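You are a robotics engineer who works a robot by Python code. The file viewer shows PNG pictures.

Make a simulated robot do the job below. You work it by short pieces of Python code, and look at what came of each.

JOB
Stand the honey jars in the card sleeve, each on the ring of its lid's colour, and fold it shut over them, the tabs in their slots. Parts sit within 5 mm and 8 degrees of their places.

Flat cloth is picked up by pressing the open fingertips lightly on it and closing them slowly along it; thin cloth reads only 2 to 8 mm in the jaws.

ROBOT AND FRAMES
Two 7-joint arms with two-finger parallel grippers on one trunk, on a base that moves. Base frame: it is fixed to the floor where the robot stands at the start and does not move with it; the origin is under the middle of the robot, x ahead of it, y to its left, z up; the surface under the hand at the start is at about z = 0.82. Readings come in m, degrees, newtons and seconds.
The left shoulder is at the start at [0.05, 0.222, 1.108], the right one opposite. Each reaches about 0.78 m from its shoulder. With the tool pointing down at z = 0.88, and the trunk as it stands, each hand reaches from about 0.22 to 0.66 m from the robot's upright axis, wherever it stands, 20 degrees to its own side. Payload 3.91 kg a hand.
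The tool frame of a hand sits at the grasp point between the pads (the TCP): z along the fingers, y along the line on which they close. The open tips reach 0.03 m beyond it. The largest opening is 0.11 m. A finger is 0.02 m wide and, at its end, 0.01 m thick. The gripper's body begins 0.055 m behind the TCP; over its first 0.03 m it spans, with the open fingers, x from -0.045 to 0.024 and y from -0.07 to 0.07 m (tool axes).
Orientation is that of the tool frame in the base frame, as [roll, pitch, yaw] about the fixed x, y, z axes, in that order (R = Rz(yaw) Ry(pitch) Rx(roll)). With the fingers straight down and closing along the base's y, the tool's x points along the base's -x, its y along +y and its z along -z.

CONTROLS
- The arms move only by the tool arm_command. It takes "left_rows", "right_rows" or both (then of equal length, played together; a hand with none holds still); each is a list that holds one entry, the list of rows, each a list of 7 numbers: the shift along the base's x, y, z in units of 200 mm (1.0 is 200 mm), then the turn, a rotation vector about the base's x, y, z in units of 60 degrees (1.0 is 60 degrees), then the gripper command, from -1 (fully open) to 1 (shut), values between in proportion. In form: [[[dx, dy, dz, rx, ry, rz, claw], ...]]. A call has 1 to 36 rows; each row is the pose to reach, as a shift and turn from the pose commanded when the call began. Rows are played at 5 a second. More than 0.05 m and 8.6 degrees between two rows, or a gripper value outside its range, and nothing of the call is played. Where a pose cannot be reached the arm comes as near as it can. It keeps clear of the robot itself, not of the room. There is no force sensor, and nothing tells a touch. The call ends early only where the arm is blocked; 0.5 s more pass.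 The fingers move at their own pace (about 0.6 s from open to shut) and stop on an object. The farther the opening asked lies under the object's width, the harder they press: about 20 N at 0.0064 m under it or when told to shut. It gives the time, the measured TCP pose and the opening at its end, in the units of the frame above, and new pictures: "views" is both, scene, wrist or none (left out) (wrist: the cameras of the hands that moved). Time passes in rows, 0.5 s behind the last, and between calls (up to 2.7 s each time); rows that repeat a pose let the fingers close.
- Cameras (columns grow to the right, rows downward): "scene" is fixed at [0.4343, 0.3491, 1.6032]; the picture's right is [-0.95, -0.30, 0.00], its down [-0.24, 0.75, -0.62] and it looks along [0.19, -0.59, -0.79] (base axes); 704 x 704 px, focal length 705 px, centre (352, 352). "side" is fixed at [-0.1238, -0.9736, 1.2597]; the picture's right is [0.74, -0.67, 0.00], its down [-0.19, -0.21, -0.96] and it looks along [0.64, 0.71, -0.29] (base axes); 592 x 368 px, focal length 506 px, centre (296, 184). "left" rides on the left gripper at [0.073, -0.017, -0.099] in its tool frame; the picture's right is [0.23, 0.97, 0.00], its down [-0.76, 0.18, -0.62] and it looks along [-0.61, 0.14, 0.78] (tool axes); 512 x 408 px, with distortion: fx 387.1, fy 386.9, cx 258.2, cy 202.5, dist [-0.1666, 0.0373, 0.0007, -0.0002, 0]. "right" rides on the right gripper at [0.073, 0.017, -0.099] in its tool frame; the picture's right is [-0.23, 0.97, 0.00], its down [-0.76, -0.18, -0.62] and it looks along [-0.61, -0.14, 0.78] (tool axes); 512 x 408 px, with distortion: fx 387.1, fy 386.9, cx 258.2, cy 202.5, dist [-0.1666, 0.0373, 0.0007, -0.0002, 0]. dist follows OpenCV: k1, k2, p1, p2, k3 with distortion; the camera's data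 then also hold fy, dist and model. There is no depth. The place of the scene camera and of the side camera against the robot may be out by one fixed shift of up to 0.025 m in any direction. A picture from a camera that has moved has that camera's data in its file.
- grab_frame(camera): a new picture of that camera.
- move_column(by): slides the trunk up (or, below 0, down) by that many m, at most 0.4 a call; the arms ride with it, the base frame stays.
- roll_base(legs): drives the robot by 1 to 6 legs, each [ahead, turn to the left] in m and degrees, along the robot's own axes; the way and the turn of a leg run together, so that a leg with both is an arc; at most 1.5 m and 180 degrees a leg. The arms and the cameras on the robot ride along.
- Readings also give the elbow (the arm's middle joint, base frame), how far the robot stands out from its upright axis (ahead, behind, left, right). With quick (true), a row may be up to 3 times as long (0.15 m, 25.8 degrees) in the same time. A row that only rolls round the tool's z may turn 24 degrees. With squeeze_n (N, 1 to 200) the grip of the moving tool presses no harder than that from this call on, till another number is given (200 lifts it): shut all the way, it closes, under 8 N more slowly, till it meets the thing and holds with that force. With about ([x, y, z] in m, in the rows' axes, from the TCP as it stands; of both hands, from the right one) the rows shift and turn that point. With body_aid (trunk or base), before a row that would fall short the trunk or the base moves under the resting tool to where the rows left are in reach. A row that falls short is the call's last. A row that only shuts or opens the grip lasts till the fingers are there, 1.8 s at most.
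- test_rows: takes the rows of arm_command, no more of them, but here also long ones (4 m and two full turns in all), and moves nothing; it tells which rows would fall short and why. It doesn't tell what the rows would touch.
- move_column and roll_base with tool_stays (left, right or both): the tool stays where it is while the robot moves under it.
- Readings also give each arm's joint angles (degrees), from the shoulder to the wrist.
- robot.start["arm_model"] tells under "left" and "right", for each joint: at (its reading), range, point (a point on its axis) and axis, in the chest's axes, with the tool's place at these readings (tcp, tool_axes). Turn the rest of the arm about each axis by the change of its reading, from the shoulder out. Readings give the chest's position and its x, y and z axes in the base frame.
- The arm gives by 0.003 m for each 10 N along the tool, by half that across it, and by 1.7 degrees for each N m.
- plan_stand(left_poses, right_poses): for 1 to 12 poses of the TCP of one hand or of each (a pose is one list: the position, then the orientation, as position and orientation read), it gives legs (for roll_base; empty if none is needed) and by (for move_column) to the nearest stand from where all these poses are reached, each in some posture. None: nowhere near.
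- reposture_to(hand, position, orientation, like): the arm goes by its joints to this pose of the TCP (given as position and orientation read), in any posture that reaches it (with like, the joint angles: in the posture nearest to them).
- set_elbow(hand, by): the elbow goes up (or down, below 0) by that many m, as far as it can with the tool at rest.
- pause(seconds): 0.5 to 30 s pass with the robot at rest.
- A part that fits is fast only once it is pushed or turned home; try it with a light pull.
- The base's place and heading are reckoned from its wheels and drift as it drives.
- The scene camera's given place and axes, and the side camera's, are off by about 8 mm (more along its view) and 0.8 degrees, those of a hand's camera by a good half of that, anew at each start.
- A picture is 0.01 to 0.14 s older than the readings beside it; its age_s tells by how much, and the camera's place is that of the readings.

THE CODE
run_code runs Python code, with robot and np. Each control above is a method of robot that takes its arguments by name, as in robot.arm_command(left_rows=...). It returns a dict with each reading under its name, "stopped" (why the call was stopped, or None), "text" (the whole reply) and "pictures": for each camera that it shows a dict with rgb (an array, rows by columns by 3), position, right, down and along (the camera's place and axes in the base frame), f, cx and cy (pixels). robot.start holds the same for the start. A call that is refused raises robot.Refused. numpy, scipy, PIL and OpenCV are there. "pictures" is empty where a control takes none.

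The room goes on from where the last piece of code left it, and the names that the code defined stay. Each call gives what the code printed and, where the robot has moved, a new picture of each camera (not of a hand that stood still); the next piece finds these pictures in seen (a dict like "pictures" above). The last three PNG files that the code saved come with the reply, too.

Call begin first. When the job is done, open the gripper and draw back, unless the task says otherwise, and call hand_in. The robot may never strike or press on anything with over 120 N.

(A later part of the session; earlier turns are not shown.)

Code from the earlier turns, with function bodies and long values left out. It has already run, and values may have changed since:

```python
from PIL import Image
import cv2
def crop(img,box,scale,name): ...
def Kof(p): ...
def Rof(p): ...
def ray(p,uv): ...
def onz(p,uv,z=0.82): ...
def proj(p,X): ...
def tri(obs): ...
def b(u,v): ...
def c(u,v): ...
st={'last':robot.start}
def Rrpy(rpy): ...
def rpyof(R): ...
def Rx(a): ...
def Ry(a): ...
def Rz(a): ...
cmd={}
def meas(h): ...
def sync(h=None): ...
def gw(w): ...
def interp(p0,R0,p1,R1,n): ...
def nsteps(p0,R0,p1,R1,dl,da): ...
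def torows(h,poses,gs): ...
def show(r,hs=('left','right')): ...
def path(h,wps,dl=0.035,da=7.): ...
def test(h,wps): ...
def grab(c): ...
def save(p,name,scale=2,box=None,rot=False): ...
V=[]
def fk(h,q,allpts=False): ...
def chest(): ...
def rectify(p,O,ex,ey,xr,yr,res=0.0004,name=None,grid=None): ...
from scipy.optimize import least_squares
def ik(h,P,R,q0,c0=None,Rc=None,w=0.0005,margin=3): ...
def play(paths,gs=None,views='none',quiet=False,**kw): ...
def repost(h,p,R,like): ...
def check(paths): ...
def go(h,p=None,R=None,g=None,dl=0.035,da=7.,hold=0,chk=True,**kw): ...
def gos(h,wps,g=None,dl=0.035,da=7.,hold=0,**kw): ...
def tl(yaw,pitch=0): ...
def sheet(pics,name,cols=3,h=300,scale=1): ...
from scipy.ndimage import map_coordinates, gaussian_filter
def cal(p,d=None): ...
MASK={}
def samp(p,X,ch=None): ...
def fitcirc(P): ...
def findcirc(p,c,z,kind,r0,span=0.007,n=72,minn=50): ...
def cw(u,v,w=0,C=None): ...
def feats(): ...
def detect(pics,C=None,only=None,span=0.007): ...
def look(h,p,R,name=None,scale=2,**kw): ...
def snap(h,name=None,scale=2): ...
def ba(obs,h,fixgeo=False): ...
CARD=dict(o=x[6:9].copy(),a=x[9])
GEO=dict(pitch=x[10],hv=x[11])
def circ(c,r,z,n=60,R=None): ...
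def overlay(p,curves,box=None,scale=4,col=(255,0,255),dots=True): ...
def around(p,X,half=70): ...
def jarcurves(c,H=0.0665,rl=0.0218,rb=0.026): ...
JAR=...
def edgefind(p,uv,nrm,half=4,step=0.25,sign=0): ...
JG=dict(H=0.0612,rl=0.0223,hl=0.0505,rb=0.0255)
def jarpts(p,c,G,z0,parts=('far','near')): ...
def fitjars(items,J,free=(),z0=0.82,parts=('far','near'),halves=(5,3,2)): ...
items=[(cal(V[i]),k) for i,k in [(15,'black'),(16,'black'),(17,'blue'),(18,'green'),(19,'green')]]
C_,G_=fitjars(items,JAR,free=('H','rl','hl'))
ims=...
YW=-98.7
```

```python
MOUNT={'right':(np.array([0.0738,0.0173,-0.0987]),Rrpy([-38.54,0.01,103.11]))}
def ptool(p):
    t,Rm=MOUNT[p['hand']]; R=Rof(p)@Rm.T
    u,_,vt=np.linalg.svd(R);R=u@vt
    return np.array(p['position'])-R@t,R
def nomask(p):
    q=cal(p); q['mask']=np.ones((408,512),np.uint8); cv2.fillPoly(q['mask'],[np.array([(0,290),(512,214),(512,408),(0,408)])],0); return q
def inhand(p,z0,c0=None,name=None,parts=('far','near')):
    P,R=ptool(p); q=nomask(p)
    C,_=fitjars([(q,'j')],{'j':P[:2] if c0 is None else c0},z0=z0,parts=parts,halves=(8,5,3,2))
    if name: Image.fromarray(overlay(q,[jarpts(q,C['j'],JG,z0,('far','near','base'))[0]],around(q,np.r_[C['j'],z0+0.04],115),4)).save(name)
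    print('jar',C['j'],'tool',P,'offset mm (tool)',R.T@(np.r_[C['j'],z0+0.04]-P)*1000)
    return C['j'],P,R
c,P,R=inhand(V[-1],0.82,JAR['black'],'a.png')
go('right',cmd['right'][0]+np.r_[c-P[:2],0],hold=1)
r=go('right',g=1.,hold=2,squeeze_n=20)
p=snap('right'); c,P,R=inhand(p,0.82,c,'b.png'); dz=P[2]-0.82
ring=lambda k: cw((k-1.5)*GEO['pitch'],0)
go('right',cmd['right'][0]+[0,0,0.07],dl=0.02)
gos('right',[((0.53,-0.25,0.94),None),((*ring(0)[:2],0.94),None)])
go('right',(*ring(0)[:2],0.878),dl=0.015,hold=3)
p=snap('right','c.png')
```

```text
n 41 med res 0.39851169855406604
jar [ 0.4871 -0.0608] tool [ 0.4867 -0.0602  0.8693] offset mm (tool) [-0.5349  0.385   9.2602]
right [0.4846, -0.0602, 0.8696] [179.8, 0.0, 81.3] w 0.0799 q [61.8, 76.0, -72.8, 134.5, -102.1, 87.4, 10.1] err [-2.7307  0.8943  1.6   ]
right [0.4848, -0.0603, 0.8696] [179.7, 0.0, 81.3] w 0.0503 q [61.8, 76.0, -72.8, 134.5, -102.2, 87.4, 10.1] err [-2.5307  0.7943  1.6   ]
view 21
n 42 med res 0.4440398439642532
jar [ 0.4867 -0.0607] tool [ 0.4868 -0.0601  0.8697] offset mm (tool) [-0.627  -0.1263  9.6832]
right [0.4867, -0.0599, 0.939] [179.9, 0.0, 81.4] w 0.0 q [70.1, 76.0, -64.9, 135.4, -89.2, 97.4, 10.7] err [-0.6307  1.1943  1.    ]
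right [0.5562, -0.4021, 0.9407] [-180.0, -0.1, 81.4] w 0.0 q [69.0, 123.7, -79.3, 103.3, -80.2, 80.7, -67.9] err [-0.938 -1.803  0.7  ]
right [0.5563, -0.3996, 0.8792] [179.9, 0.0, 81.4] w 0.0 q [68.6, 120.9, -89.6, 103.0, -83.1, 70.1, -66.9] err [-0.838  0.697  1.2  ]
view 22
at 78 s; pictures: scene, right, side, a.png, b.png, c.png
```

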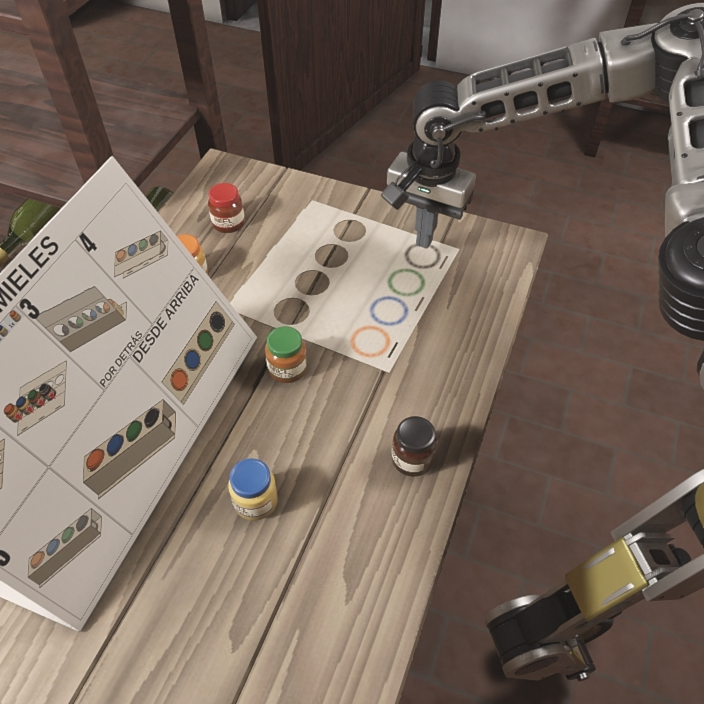

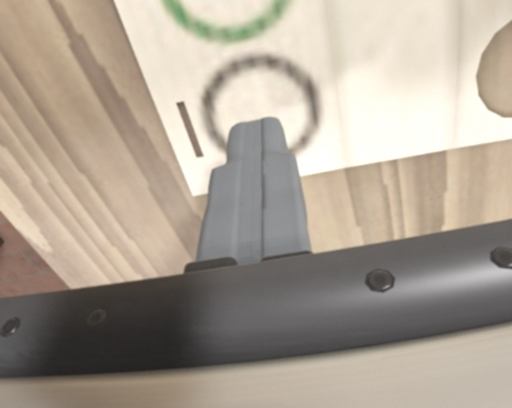

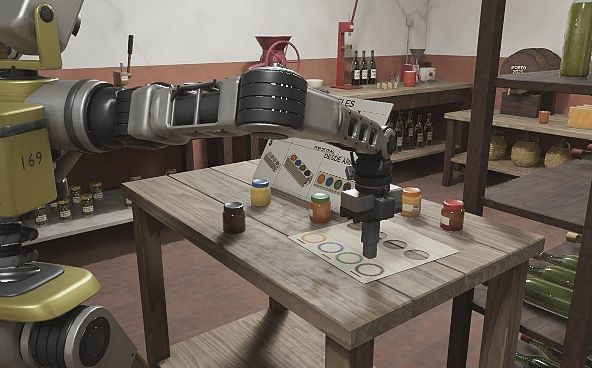

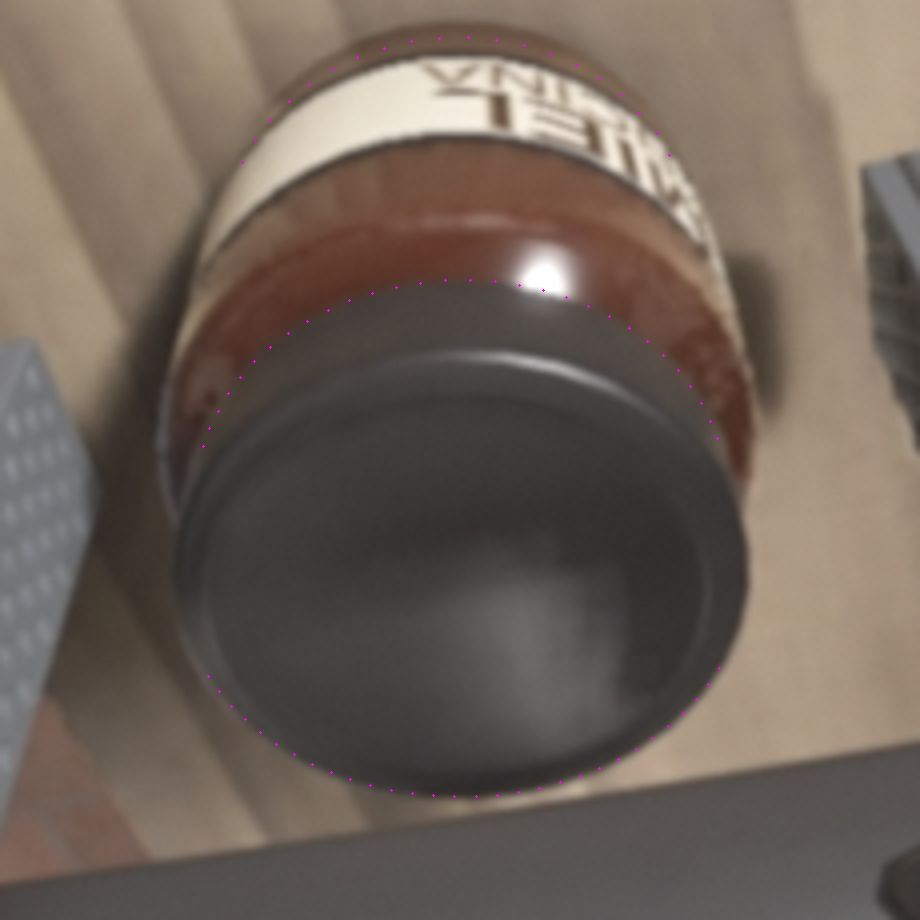

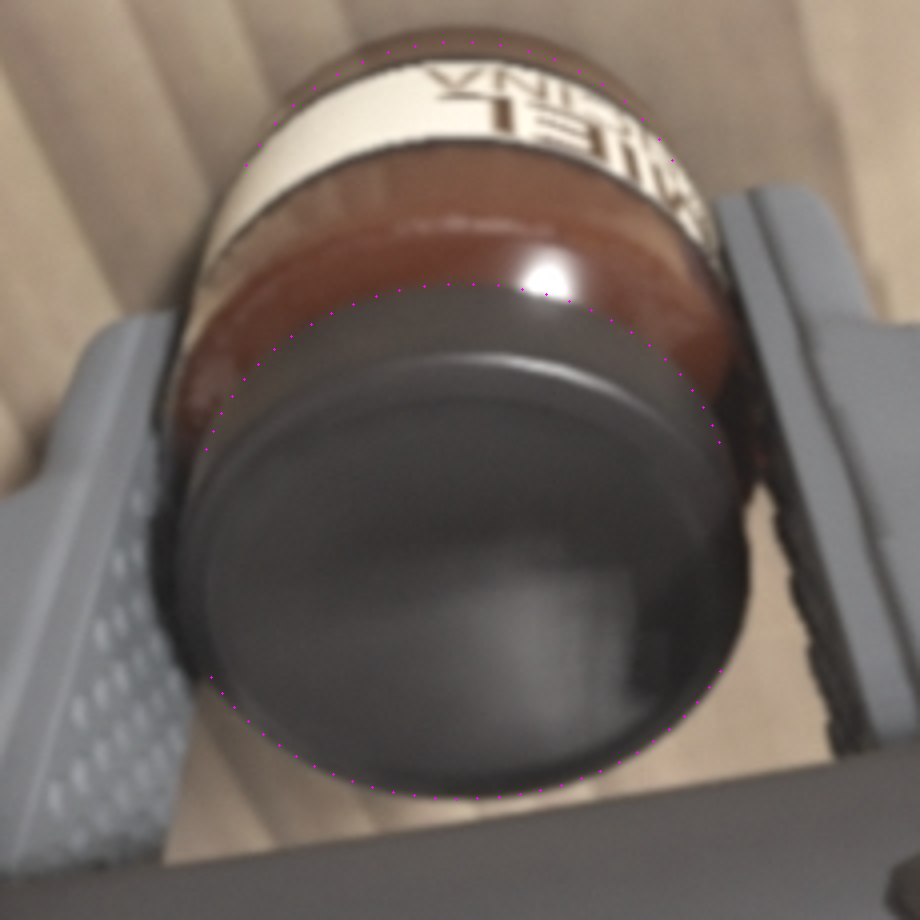

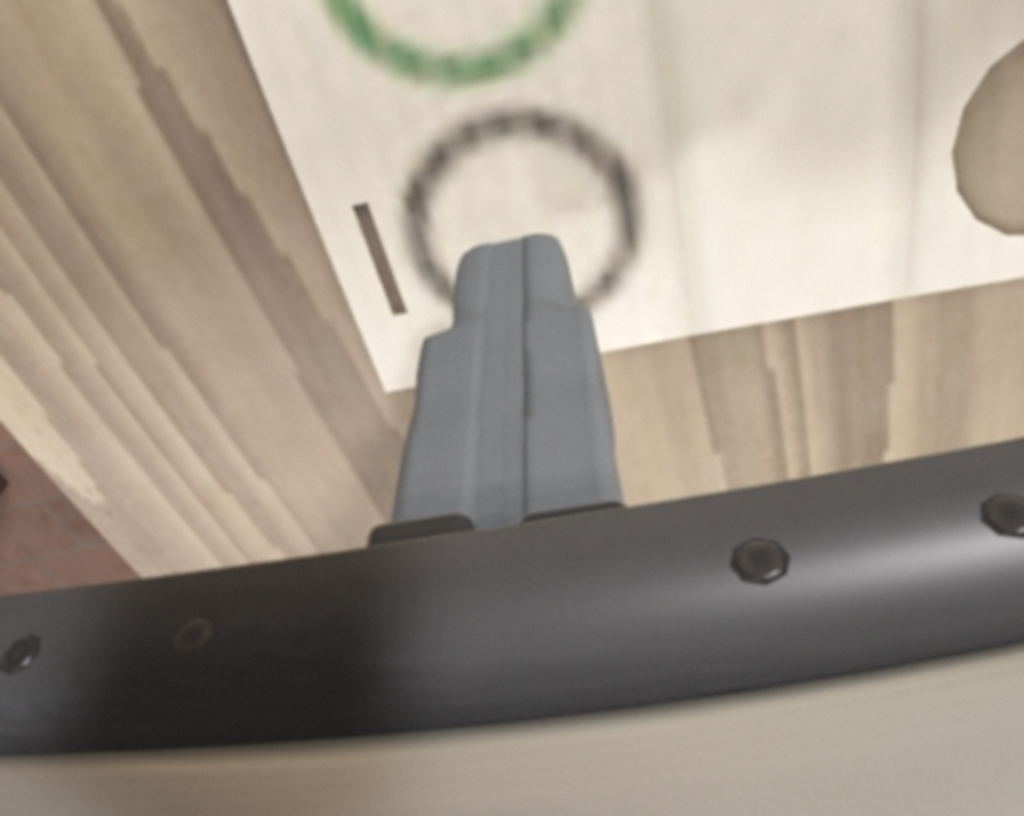

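```python
closedpic=V[-1]
go('right',(*ring(0)[:2],0.94))
gos('right',[((0.53,-0.25,0.945),None),((0.487,-0.058,0.945),None)],g=gw(0.085),hold=3)
p=snap('right'); c,P,R=inhand(p,0.82,JAR['black']+[-0.003,0.003],'a.png')
```

```text
right [0.5568, -0.4026, 0.9413] [179.9, 0.0, 81.4] w 0.0 q [70.3, 123.4, -79.9, 103.3, -81.0, 81.2, -67.6] err [-0.338 -2.303  1.3  ]
right [0.4859, -0.0539, 0.947] [179.8, 0.2, 81.4] w 0.0844 q [69.4, 73.7, -62.8, 134.9, -88.9, 99.4, 12.2] err [-1.1  4.1  2. ]
view 23
n 41 med res 0.6012933212455601
jar [ 0.4862 -0.058 ] tool [ 0.4859 -0.0523  0.9455] offset mm (tool) [-5.2299  1.0616 85.5289]
at 82 s; pictures: scene, right, side, a.png
```

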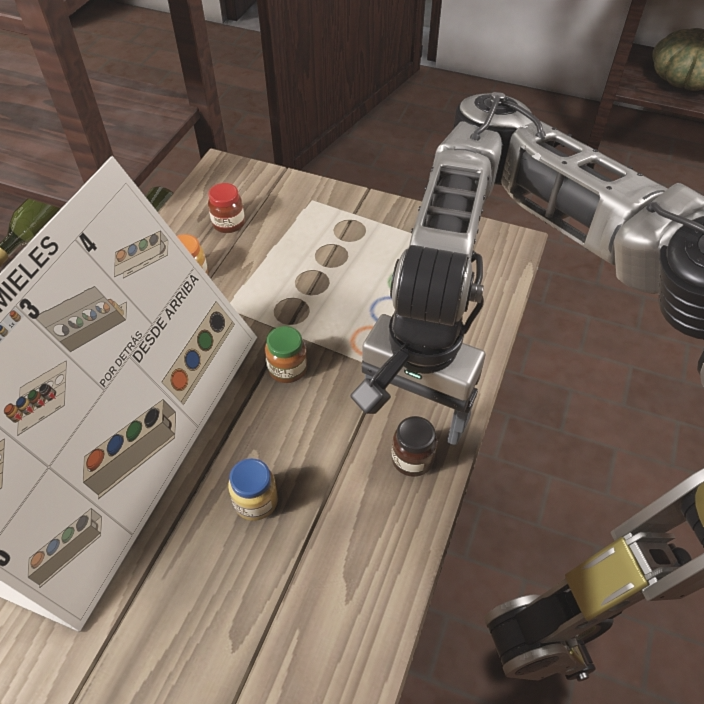

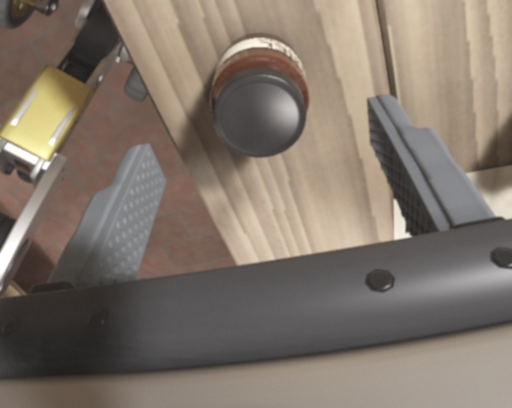

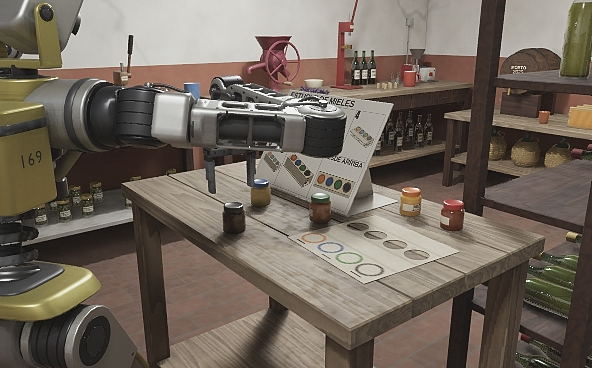

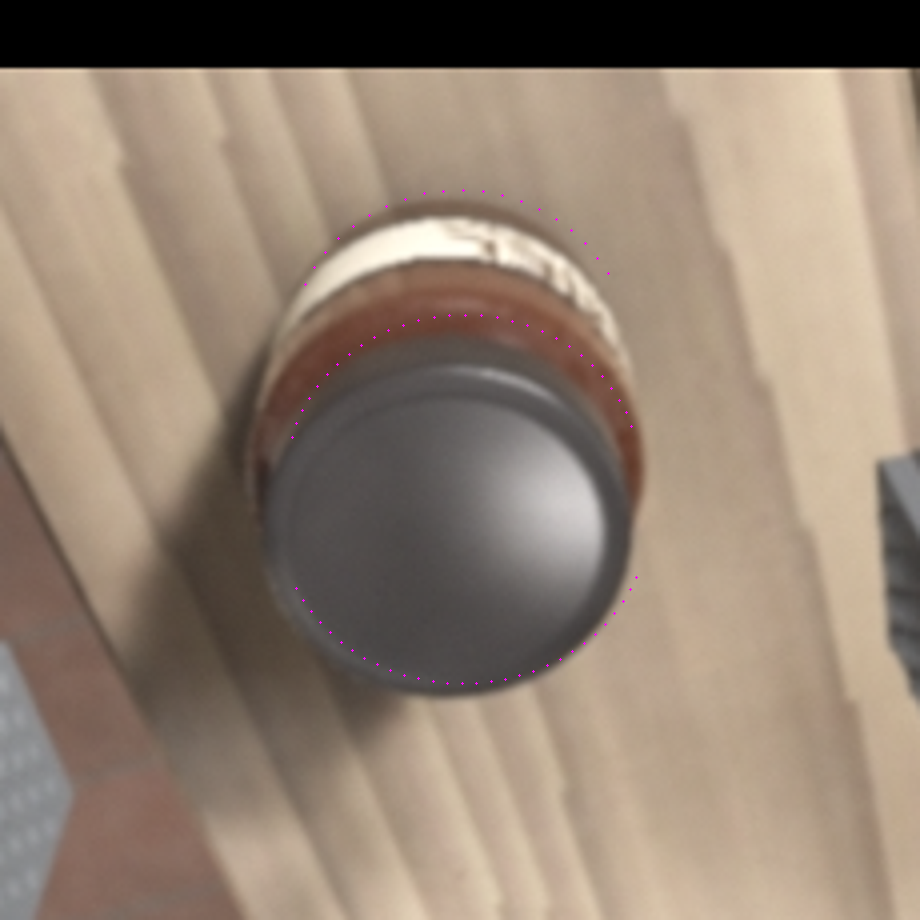

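```python
go('right',(0.4842,-0.0602,0.93))
go('right',(0.4842,-0.0602,0.860),dl=0.015,hold=3)
p=snap('right'); c,P,R=inhand(p,0.82,np.array([0.484,-0.060]))
r=go('right',g=1.,hold=5,squeeze_n=200)
p1=snap('right','a.png'); c,P,R=inhand(p1,0.82,c)
r=go('right',cmd['right'][0]+[0,0,0.004],dl=0.002,hold=3)
p2=snap('right','b.png'); print(ptool(p2)[0])
```

```text
right [0.4827, -0.0569, 0.9336] [179.8, 0.1, 81.4] w 0.0844 q [67.2, 75.1, -63.9, 136.0, -91.1, 97.0, 11.8] err [-1.5  3.3  3.6]
right [0.4827, -0.059, 0.8607] [179.8, 0.1, 81.4] w 0.0844 q [57.1, 74.9, -70.3, 134.4, -104.4, 87.2, 10.7] err [-1.5  1.2  0.7]
view 24
n 29 med res 0.28111191384112033
jar [ 0.4826 -0.0596] tool [ 0.4825 -0.0576  0.8611] offset mm (tool) [-1.9477  0.4614  1.0562]
right [0.4828, -0.0594, 0.8608] [179.7, 0.1, 81.4] w 0.0505 q [57.1, 75.0, -70.3, 134.5, -104.6, 87.1, 10.7] err [-1.4  0.8  0.8]
view 25
n 30 med res 0.22993284472148368
jar [ 0.4824 -0.0593] tool [ 0.4824 -0.0587  0.8599] offset mm (tool) [-0.5718  0.0693 -0.0931]
right [0.4845, -0.0588, 0.864] [179.8, 0.1, 81.4] w 0.0505 q [57.5, 75.1, -69.9, 134.6, -103.8, 87.6, 10.6] err [0.3 1.4 0. ]
view 26
[ 0.4829 -0.0581  0.8638]
at 87 s; pictures: scene, right, side, a.png, b.png
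```

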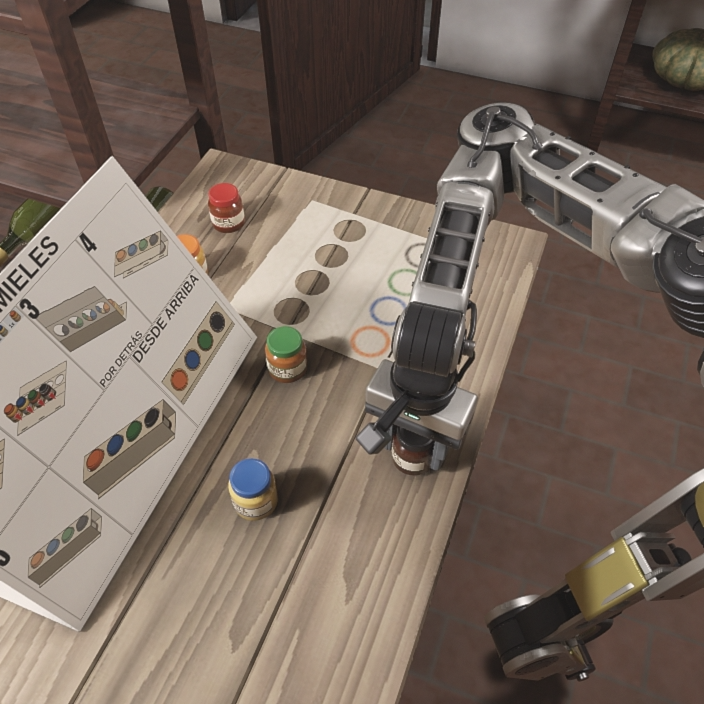

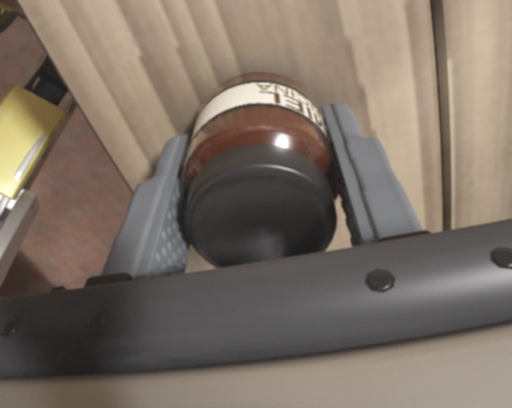

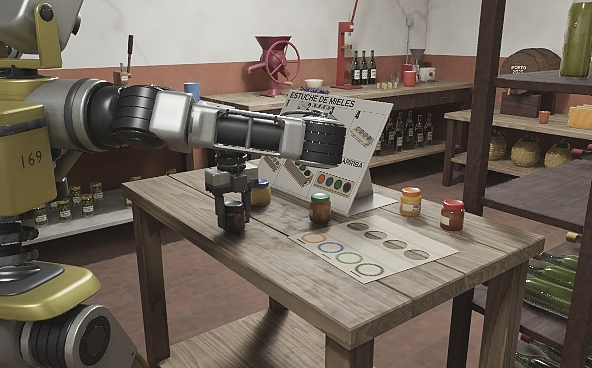

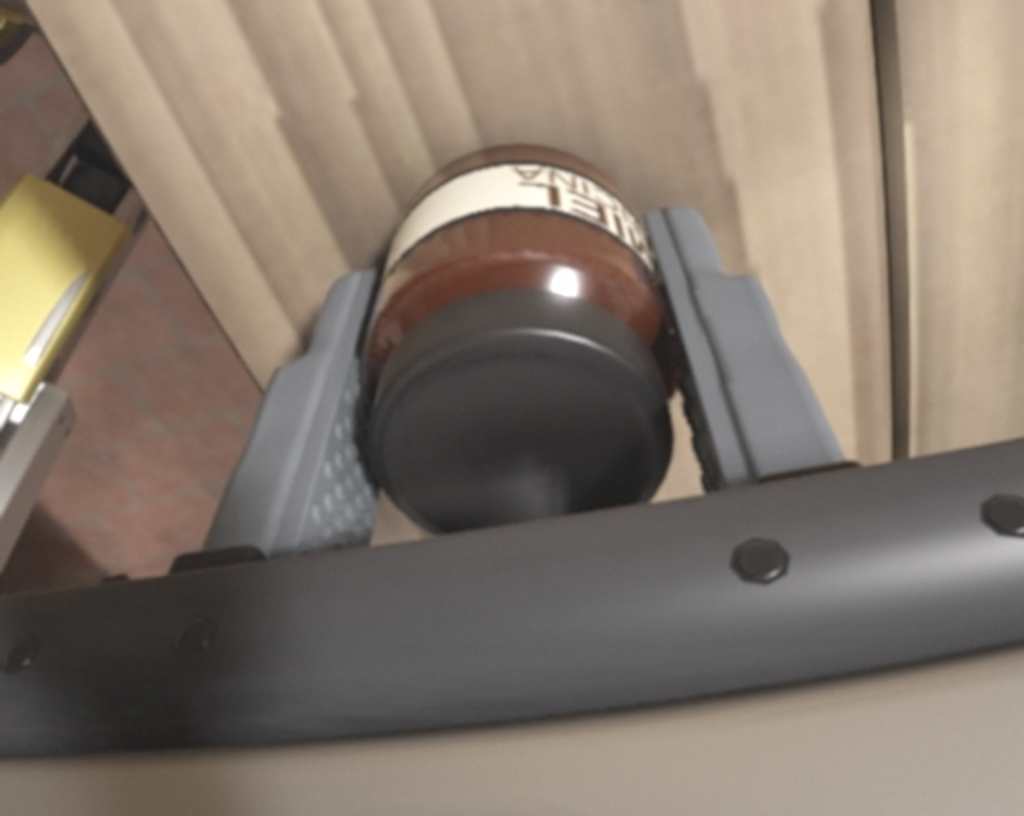

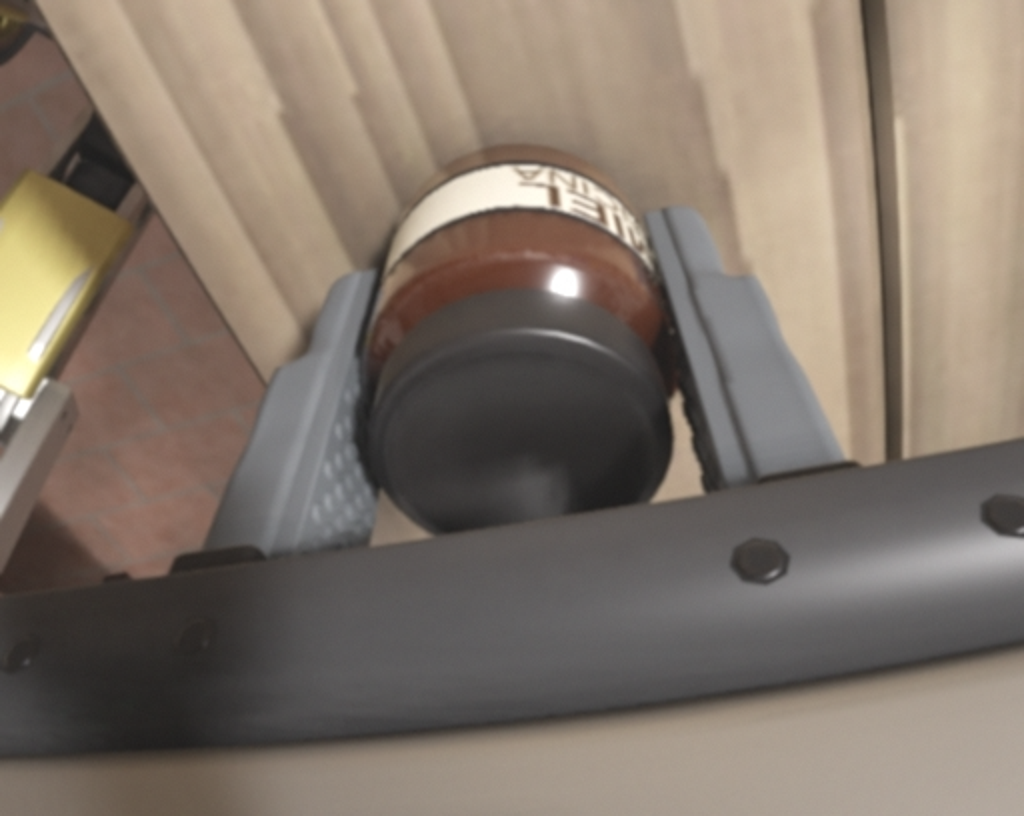

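```python
ref=p1
def slip(p,ref,box=(205,75,320,175)):
    a=cv2.cvtColor(ref['rgb'],cv2.COLOR_RGB2GRAY)[box[1]+8:box[3]-8,box[0]+8:box[2]-8].astype(np.float32)
    b_=cv2.cvtColor(p['rgb'],cv2.COLOR_RGB2GRAY)[box[1]:box[3],box[0]:box[2]].astype(np.float32)
    m=cv2.matchTemplate(b_,a,cv2.TM_CCOEFF_NORMED); _,v,_,l=cv2.minMaxLoc(m)
    print('slip px',l[0]-8,l[1]-8,round(v,3)); return abs(l[0]-8)+abs(l[1]-8)
go('right',cmd['right'][0]+[0,0,0.011],dl=0.004,hold=3)
assert slip(snap('right'),ref)<3 and st['last']['right_gripper_width']>0.048
gos('right',[((0.50,-0.22,0.875),None)],dl=0.02)
assert slip(snap('right'),ref)<3
gos('right',[((*ring(0)[:2],0.875),None)],dl=0.02)
go('right',(*ring(0)[:2],0.866),dl=0.004,hold=4)
p=snap('right','a.png'); slip(p,ref); print(ptool(p)[0],ring(0))
```

```text
right [0.4837, -0.0597, 0.8759] [179.8, 0.1, 81.4] w 0.0505 q [58.9, 75.4, -68.5, 134.9, -101.6, 89.3, 10.4] err [-0.5  0.5  0.9]
view 27
slip px 0 0 0.995
right [0.498, -0.2205, 0.876] [179.9, 0.0, 81.3] w 0.0505 q [55.0, 113.1, -75.1, 134.6, -93.2, 68.2, -23.8] err [-2.  -0.5  1. ]
view 28
slip px 0 0 0.977
right [0.5552, -0.3993, 0.8758] [179.9, 0.0, 81.3] w 0.0505 q [58.4, 121.1, -85.6, 103.1, -78.8, 64.2, -67.6] err [-1.938  0.997  0.8  ]
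right [0.5567, -0.4003, 0.8677] [179.9, 0.1, 81.3] w 0.0505 q [58.1, 120.3, -87.0, 102.7, -79.2, 62.6, -67.4] err [-0.438 -0.003  1.7  ]
view 29
slip px -1 0 0.916
[ 0.5565 -0.4     0.8676] [ 0.5571 -0.4003  0.8216]
at 95 s; pictures: scene, right, side, a.png
```

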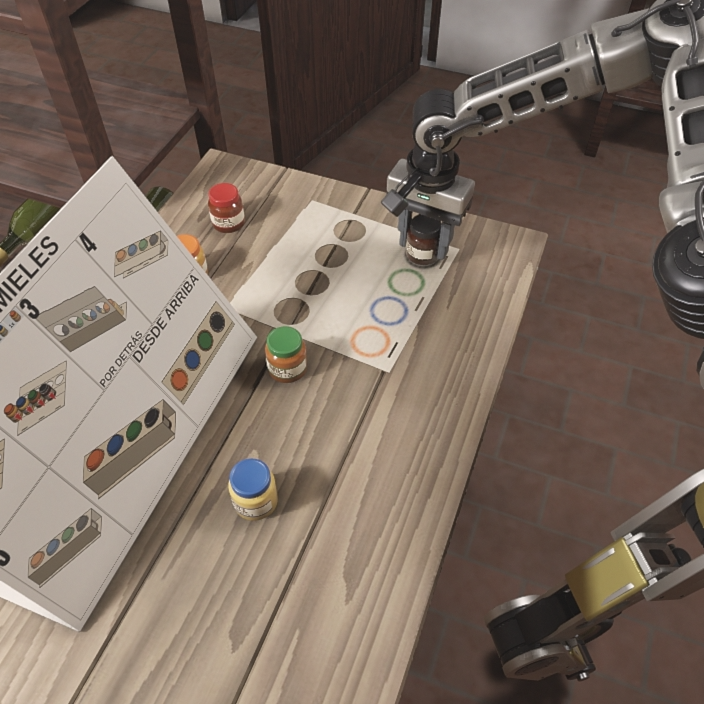

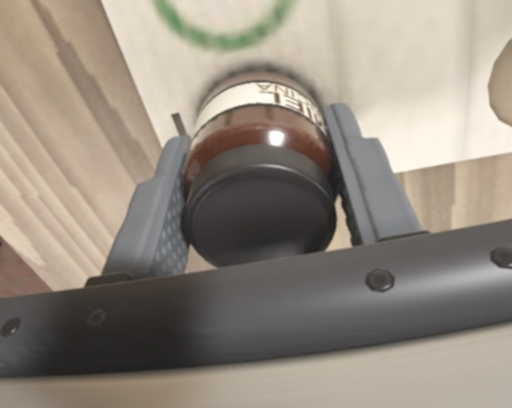

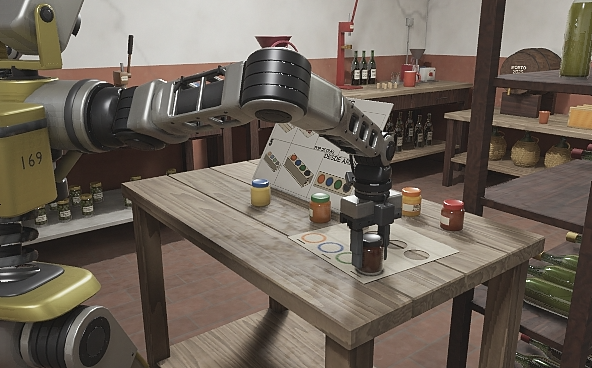

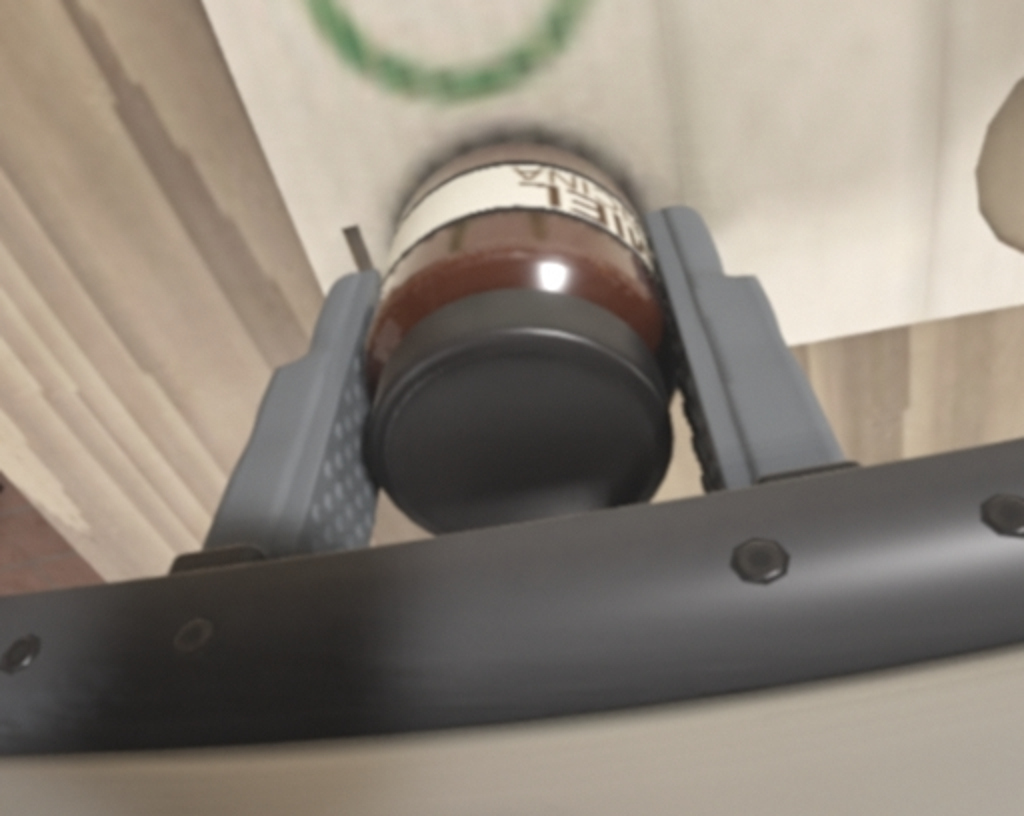

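```python
go('right',(0.5577,-0.4000,0.8600),dl=0.002,hold=3)
p=snap('right'); print(ptool(p)[0])
go('right',g=gw(0.056),hold=3); go('right',g=gw(0.08),hold=2)
go('right',cmd['right'][0]+[0,0,0.075],dl=0.02)
p=look('right',(0.585,-0.36,0.955),tl(YW,0),'a.png')
def cardfit(p0,only=None,C0=None,span=0.007):
    # card pose (x,y,yaw) as this picture sees it
    C0=C0 or CARD; ob=detect([p0],C0,only,span); p=cal(p0)
    def f(x):
        C=dict(o=np.r_[x[:2],C0['o'][2]],a=x[2])
        return np.concatenate([proj(p,cw((int(k[1])-1.5)*GEO['pitch'],0 if k[0]=='r' else GEO['hv'],0 if k[0]=='r' else 0.0005,C))[0]-uv for _,k,uv,_ in ob]+[[(x[2]-C0['a'])*0.3]])
    s_=least_squares(f,np.r_[C0['o'][:2],C0['a']],x_scale=[.001,.001,.3])
    print('card',s_.x,[o[1] for o in ob],np.abs(s_.fun).max().round(2))
    return dict(o=np.r_[s_.x[:2],C0['o'][2]],a=s_.x[2])
def tocard(X,C):
    d=Rz(C['a']).T@(np.r_[X[:2],0]-np.r_[C['o'][:2],0]); return np.array([d[1],d[0]])
C=cardfit(p)
c,P,R=inhand(p,0.8216,ring(0)[:2],'b.png'); print('off u,v mm',(tocard(c,C)-[-1.5*GEO['pitch'],0])*1000)
```

```text
right [0.5573, -0.3993, 0.8641] [179.8, 0.1, 81.3] w 0.0505 q [58.0, 119.7, -87.6, 102.4, -79.4, 61.8, -67.3] err [-0.4  0.7  4.1]
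view 30
[ 0.5575 -0.3981  0.8617]
right [0.5573, -0.3993, 0.8641] [179.8, 0.1, 81.3] w 0.0556 q [58.0, 119.7, -87.6, 102.4, -79.4, 61.8, -67.3] err [-0.4  0.7  4.1]
right [0.5573, -0.3992, 0.864] [179.8, 0.1, 81.3] w 0.0793 q [58.0, 119.7, -87.6, 102.4, -79.4, 61.8, -67.3] err [-0.4  0.8  4. ]
right [0.5588, -0.3981, 0.9379] [179.9, 0.2, 81.4] w 0.0793 q [58.7, 124.7, -75.5, 103.7, -75.8, 74.5, -68.3] err [1.1 1.9 2.9]
right [0.5856, -0.3597, 0.9569] [179.9, 0.1, 81.4] w 0.0793 q [56.0, 119.1, -66.8, 103.3, -76.3, 79.5, -61.5] err [0.6 0.3 1.9]
view 31
card [ 0.5713 -0.31   -8.7252] ['r1'] 0.0
n 58 med res 0.14441966400652936
jar [ 0.558  -0.4009] tool [ 0.5852 -0.361   0.9569] offset mm (tool) [-43.3425 -21.1184  95.3682]
off u,v mm [0.8383 0.5756]
at 101 s; pictures: scene, right, side, a.png, b.png
```

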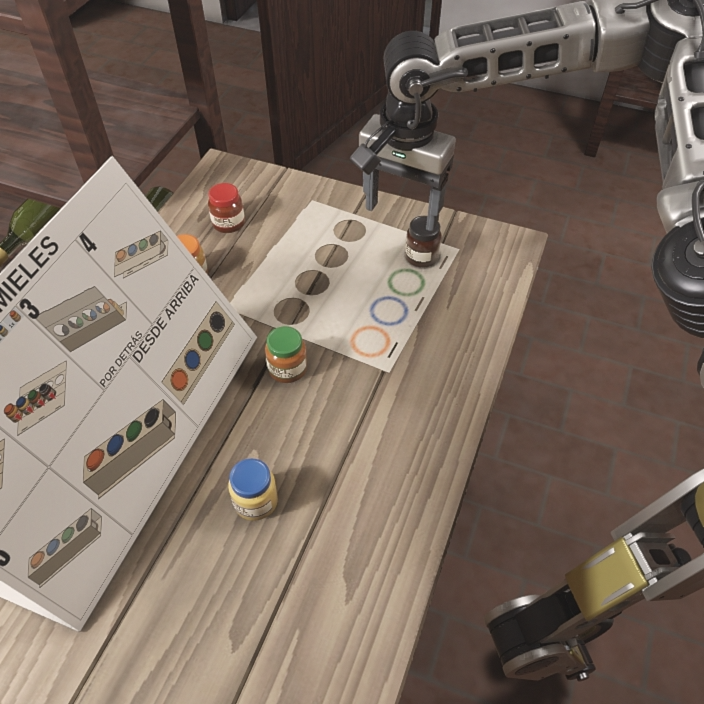

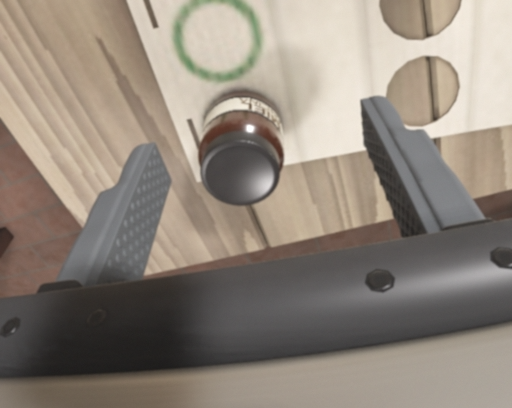

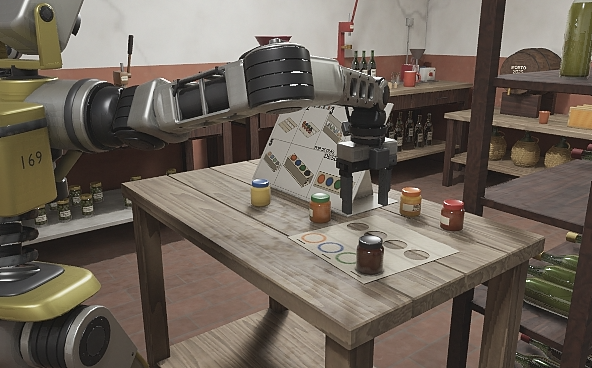

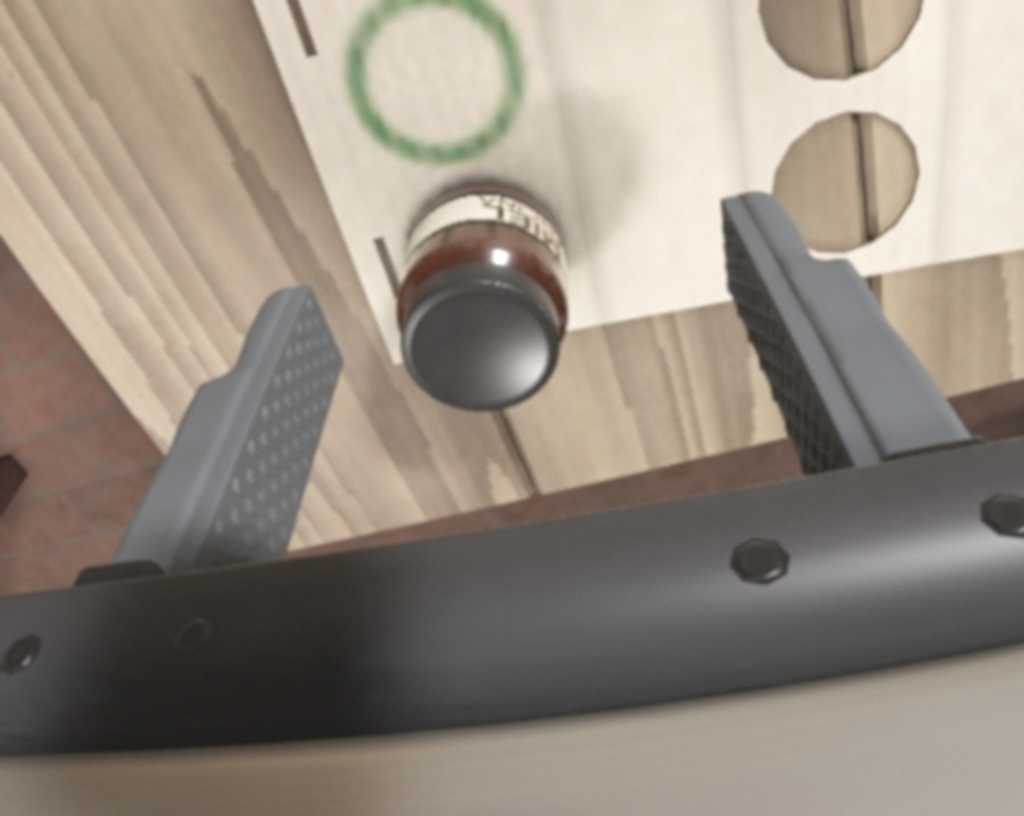

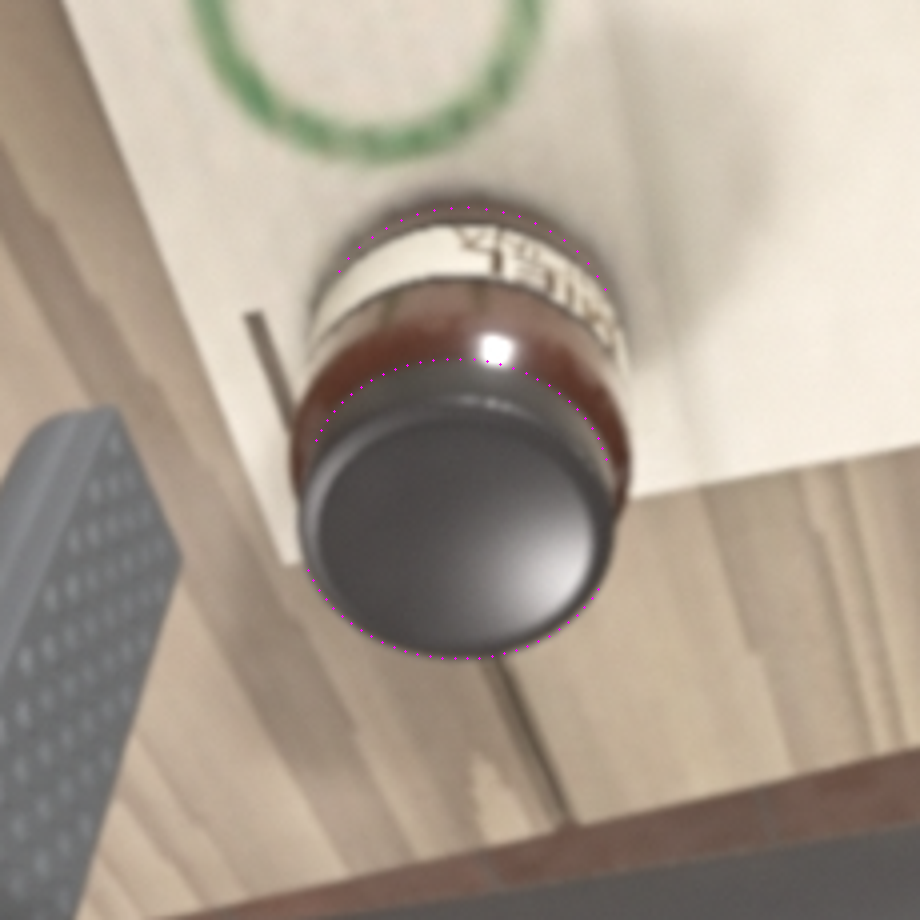

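```python
def pick(c,R,zg=0.860,zh=0.93):
    global ref,off
    go('right',(*c[:2],zh),R,g=gw(0.082),hold=1,quiet=True)
    go('right',(*c[:2],zg+0.012),dl=0.015,hold=3,quiet=True)
    p=snap('right'); c,P,Rr=inhand(p,0.82,np.array(c[:2]))
    go('right',np.r_[cmd['right'][0][:2]+c-P[:2],zg],dl=0.006,hold=2,quiet=True)
    go('right',g=1.,hold=5)
    ref=snap('right'); c,P,Rr=inhand(ref,0.82,c,'b.png'); off=Rr.T@(np.r_[c,0.82]-P); print('foot in tool',off)
    go('right',cmd['right'][0]+[0,0,0.004],dl=0.002,hold=2,quiet=True)
    assert slip(snap('right'),ref)<3
    go('right',cmd['right'][0]+[0,0,0.012],dl=0.004,hold=2)
    assert slip(snap('right'),ref)<3 and st['last']['right_gripper_width']>0.048
go('right',(0.63,-0.2,0.95),tl(-60))
pick(JAR['green'],tl(-60))
gos('right',[((0.62,-0.20,0.876),tl(-80)),((*ring(1)[:2]+[0.005,0.03],0.876),tl(YW))],dl=0.02)
go('right',(*ring(1)[:2],0.867),dl=0.006,hold=4)
p=snap('right','a.png'); slip(p,ref); P,R=ptool(p); print(P+R@off,ring(1))
```

```text
right [0.629, -0.1993, 0.9531] [180.0, 0.1, 119.9] w 0.0793 q [53.5, 91.9, -49.2, 106.0, -87.8, 93.9, -71.7] err [-1.   0.7  3.1]
view 32
n 59 med res 0.31208306521668777
jar [ 0.6772 -0.1423] tool [ 0.6758 -0.1403  0.8748] offset mm (tool) [-2.3805  0.2719 14.7924]
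right [0.6782, -0.1425, 0.8608] [179.9, 0.1, 119.9] w 0.0508 q [50.3, 73.6, -53.6, 91.7, -100.6, 88.1, -71.5] err [-1.0426  0.9382  0.8   ]
view 33
n 36 med res 0.4551949182706583
jar [ 0.679  -0.1435] tool [ 0.6799 -0.1442  0.8604] offset mm (tool) [ 1.0729 -0.4142  0.4219]
foot in tool [ 0.0012 -0.0005  0.0404]
view 34
slip px 0 0 0.997
right [0.6777, -0.143, 0.8768] [179.8, 0.1, 119.8] w 0.0508 q [51.7, 74.2, -52.7, 92.7, -99.9, 90.4, -71.1] err [-1.5426  0.4382  0.8   ]
view 35
slip px 0 0 0.98
right [0.5705, -0.3094, 0.8773] [-179.9, 0.1, 81.4] w 0.0508 q [44.6, 114.5, -70.5, 111.9, -81.3, 62.7, -49.3] err [-1.0088 -0.1619  1.3   ]
right [0.5671, -0.3395, 0.8681] [-179.9, 0.1, 81.5] w 0.0508 q [44.7, 116.8, -75.0, 109.1, -79.1, 59.4, -55.8] err [ 0.5912 -0.2619  1.1   ]
view 36
slip px 0 0 0.709
[ 0.5666 -0.3392  0.8274] [ 0.5665 -0.3392  0.8216]
at 115 s; pictures: scene, right, side, b.png, a.png
```

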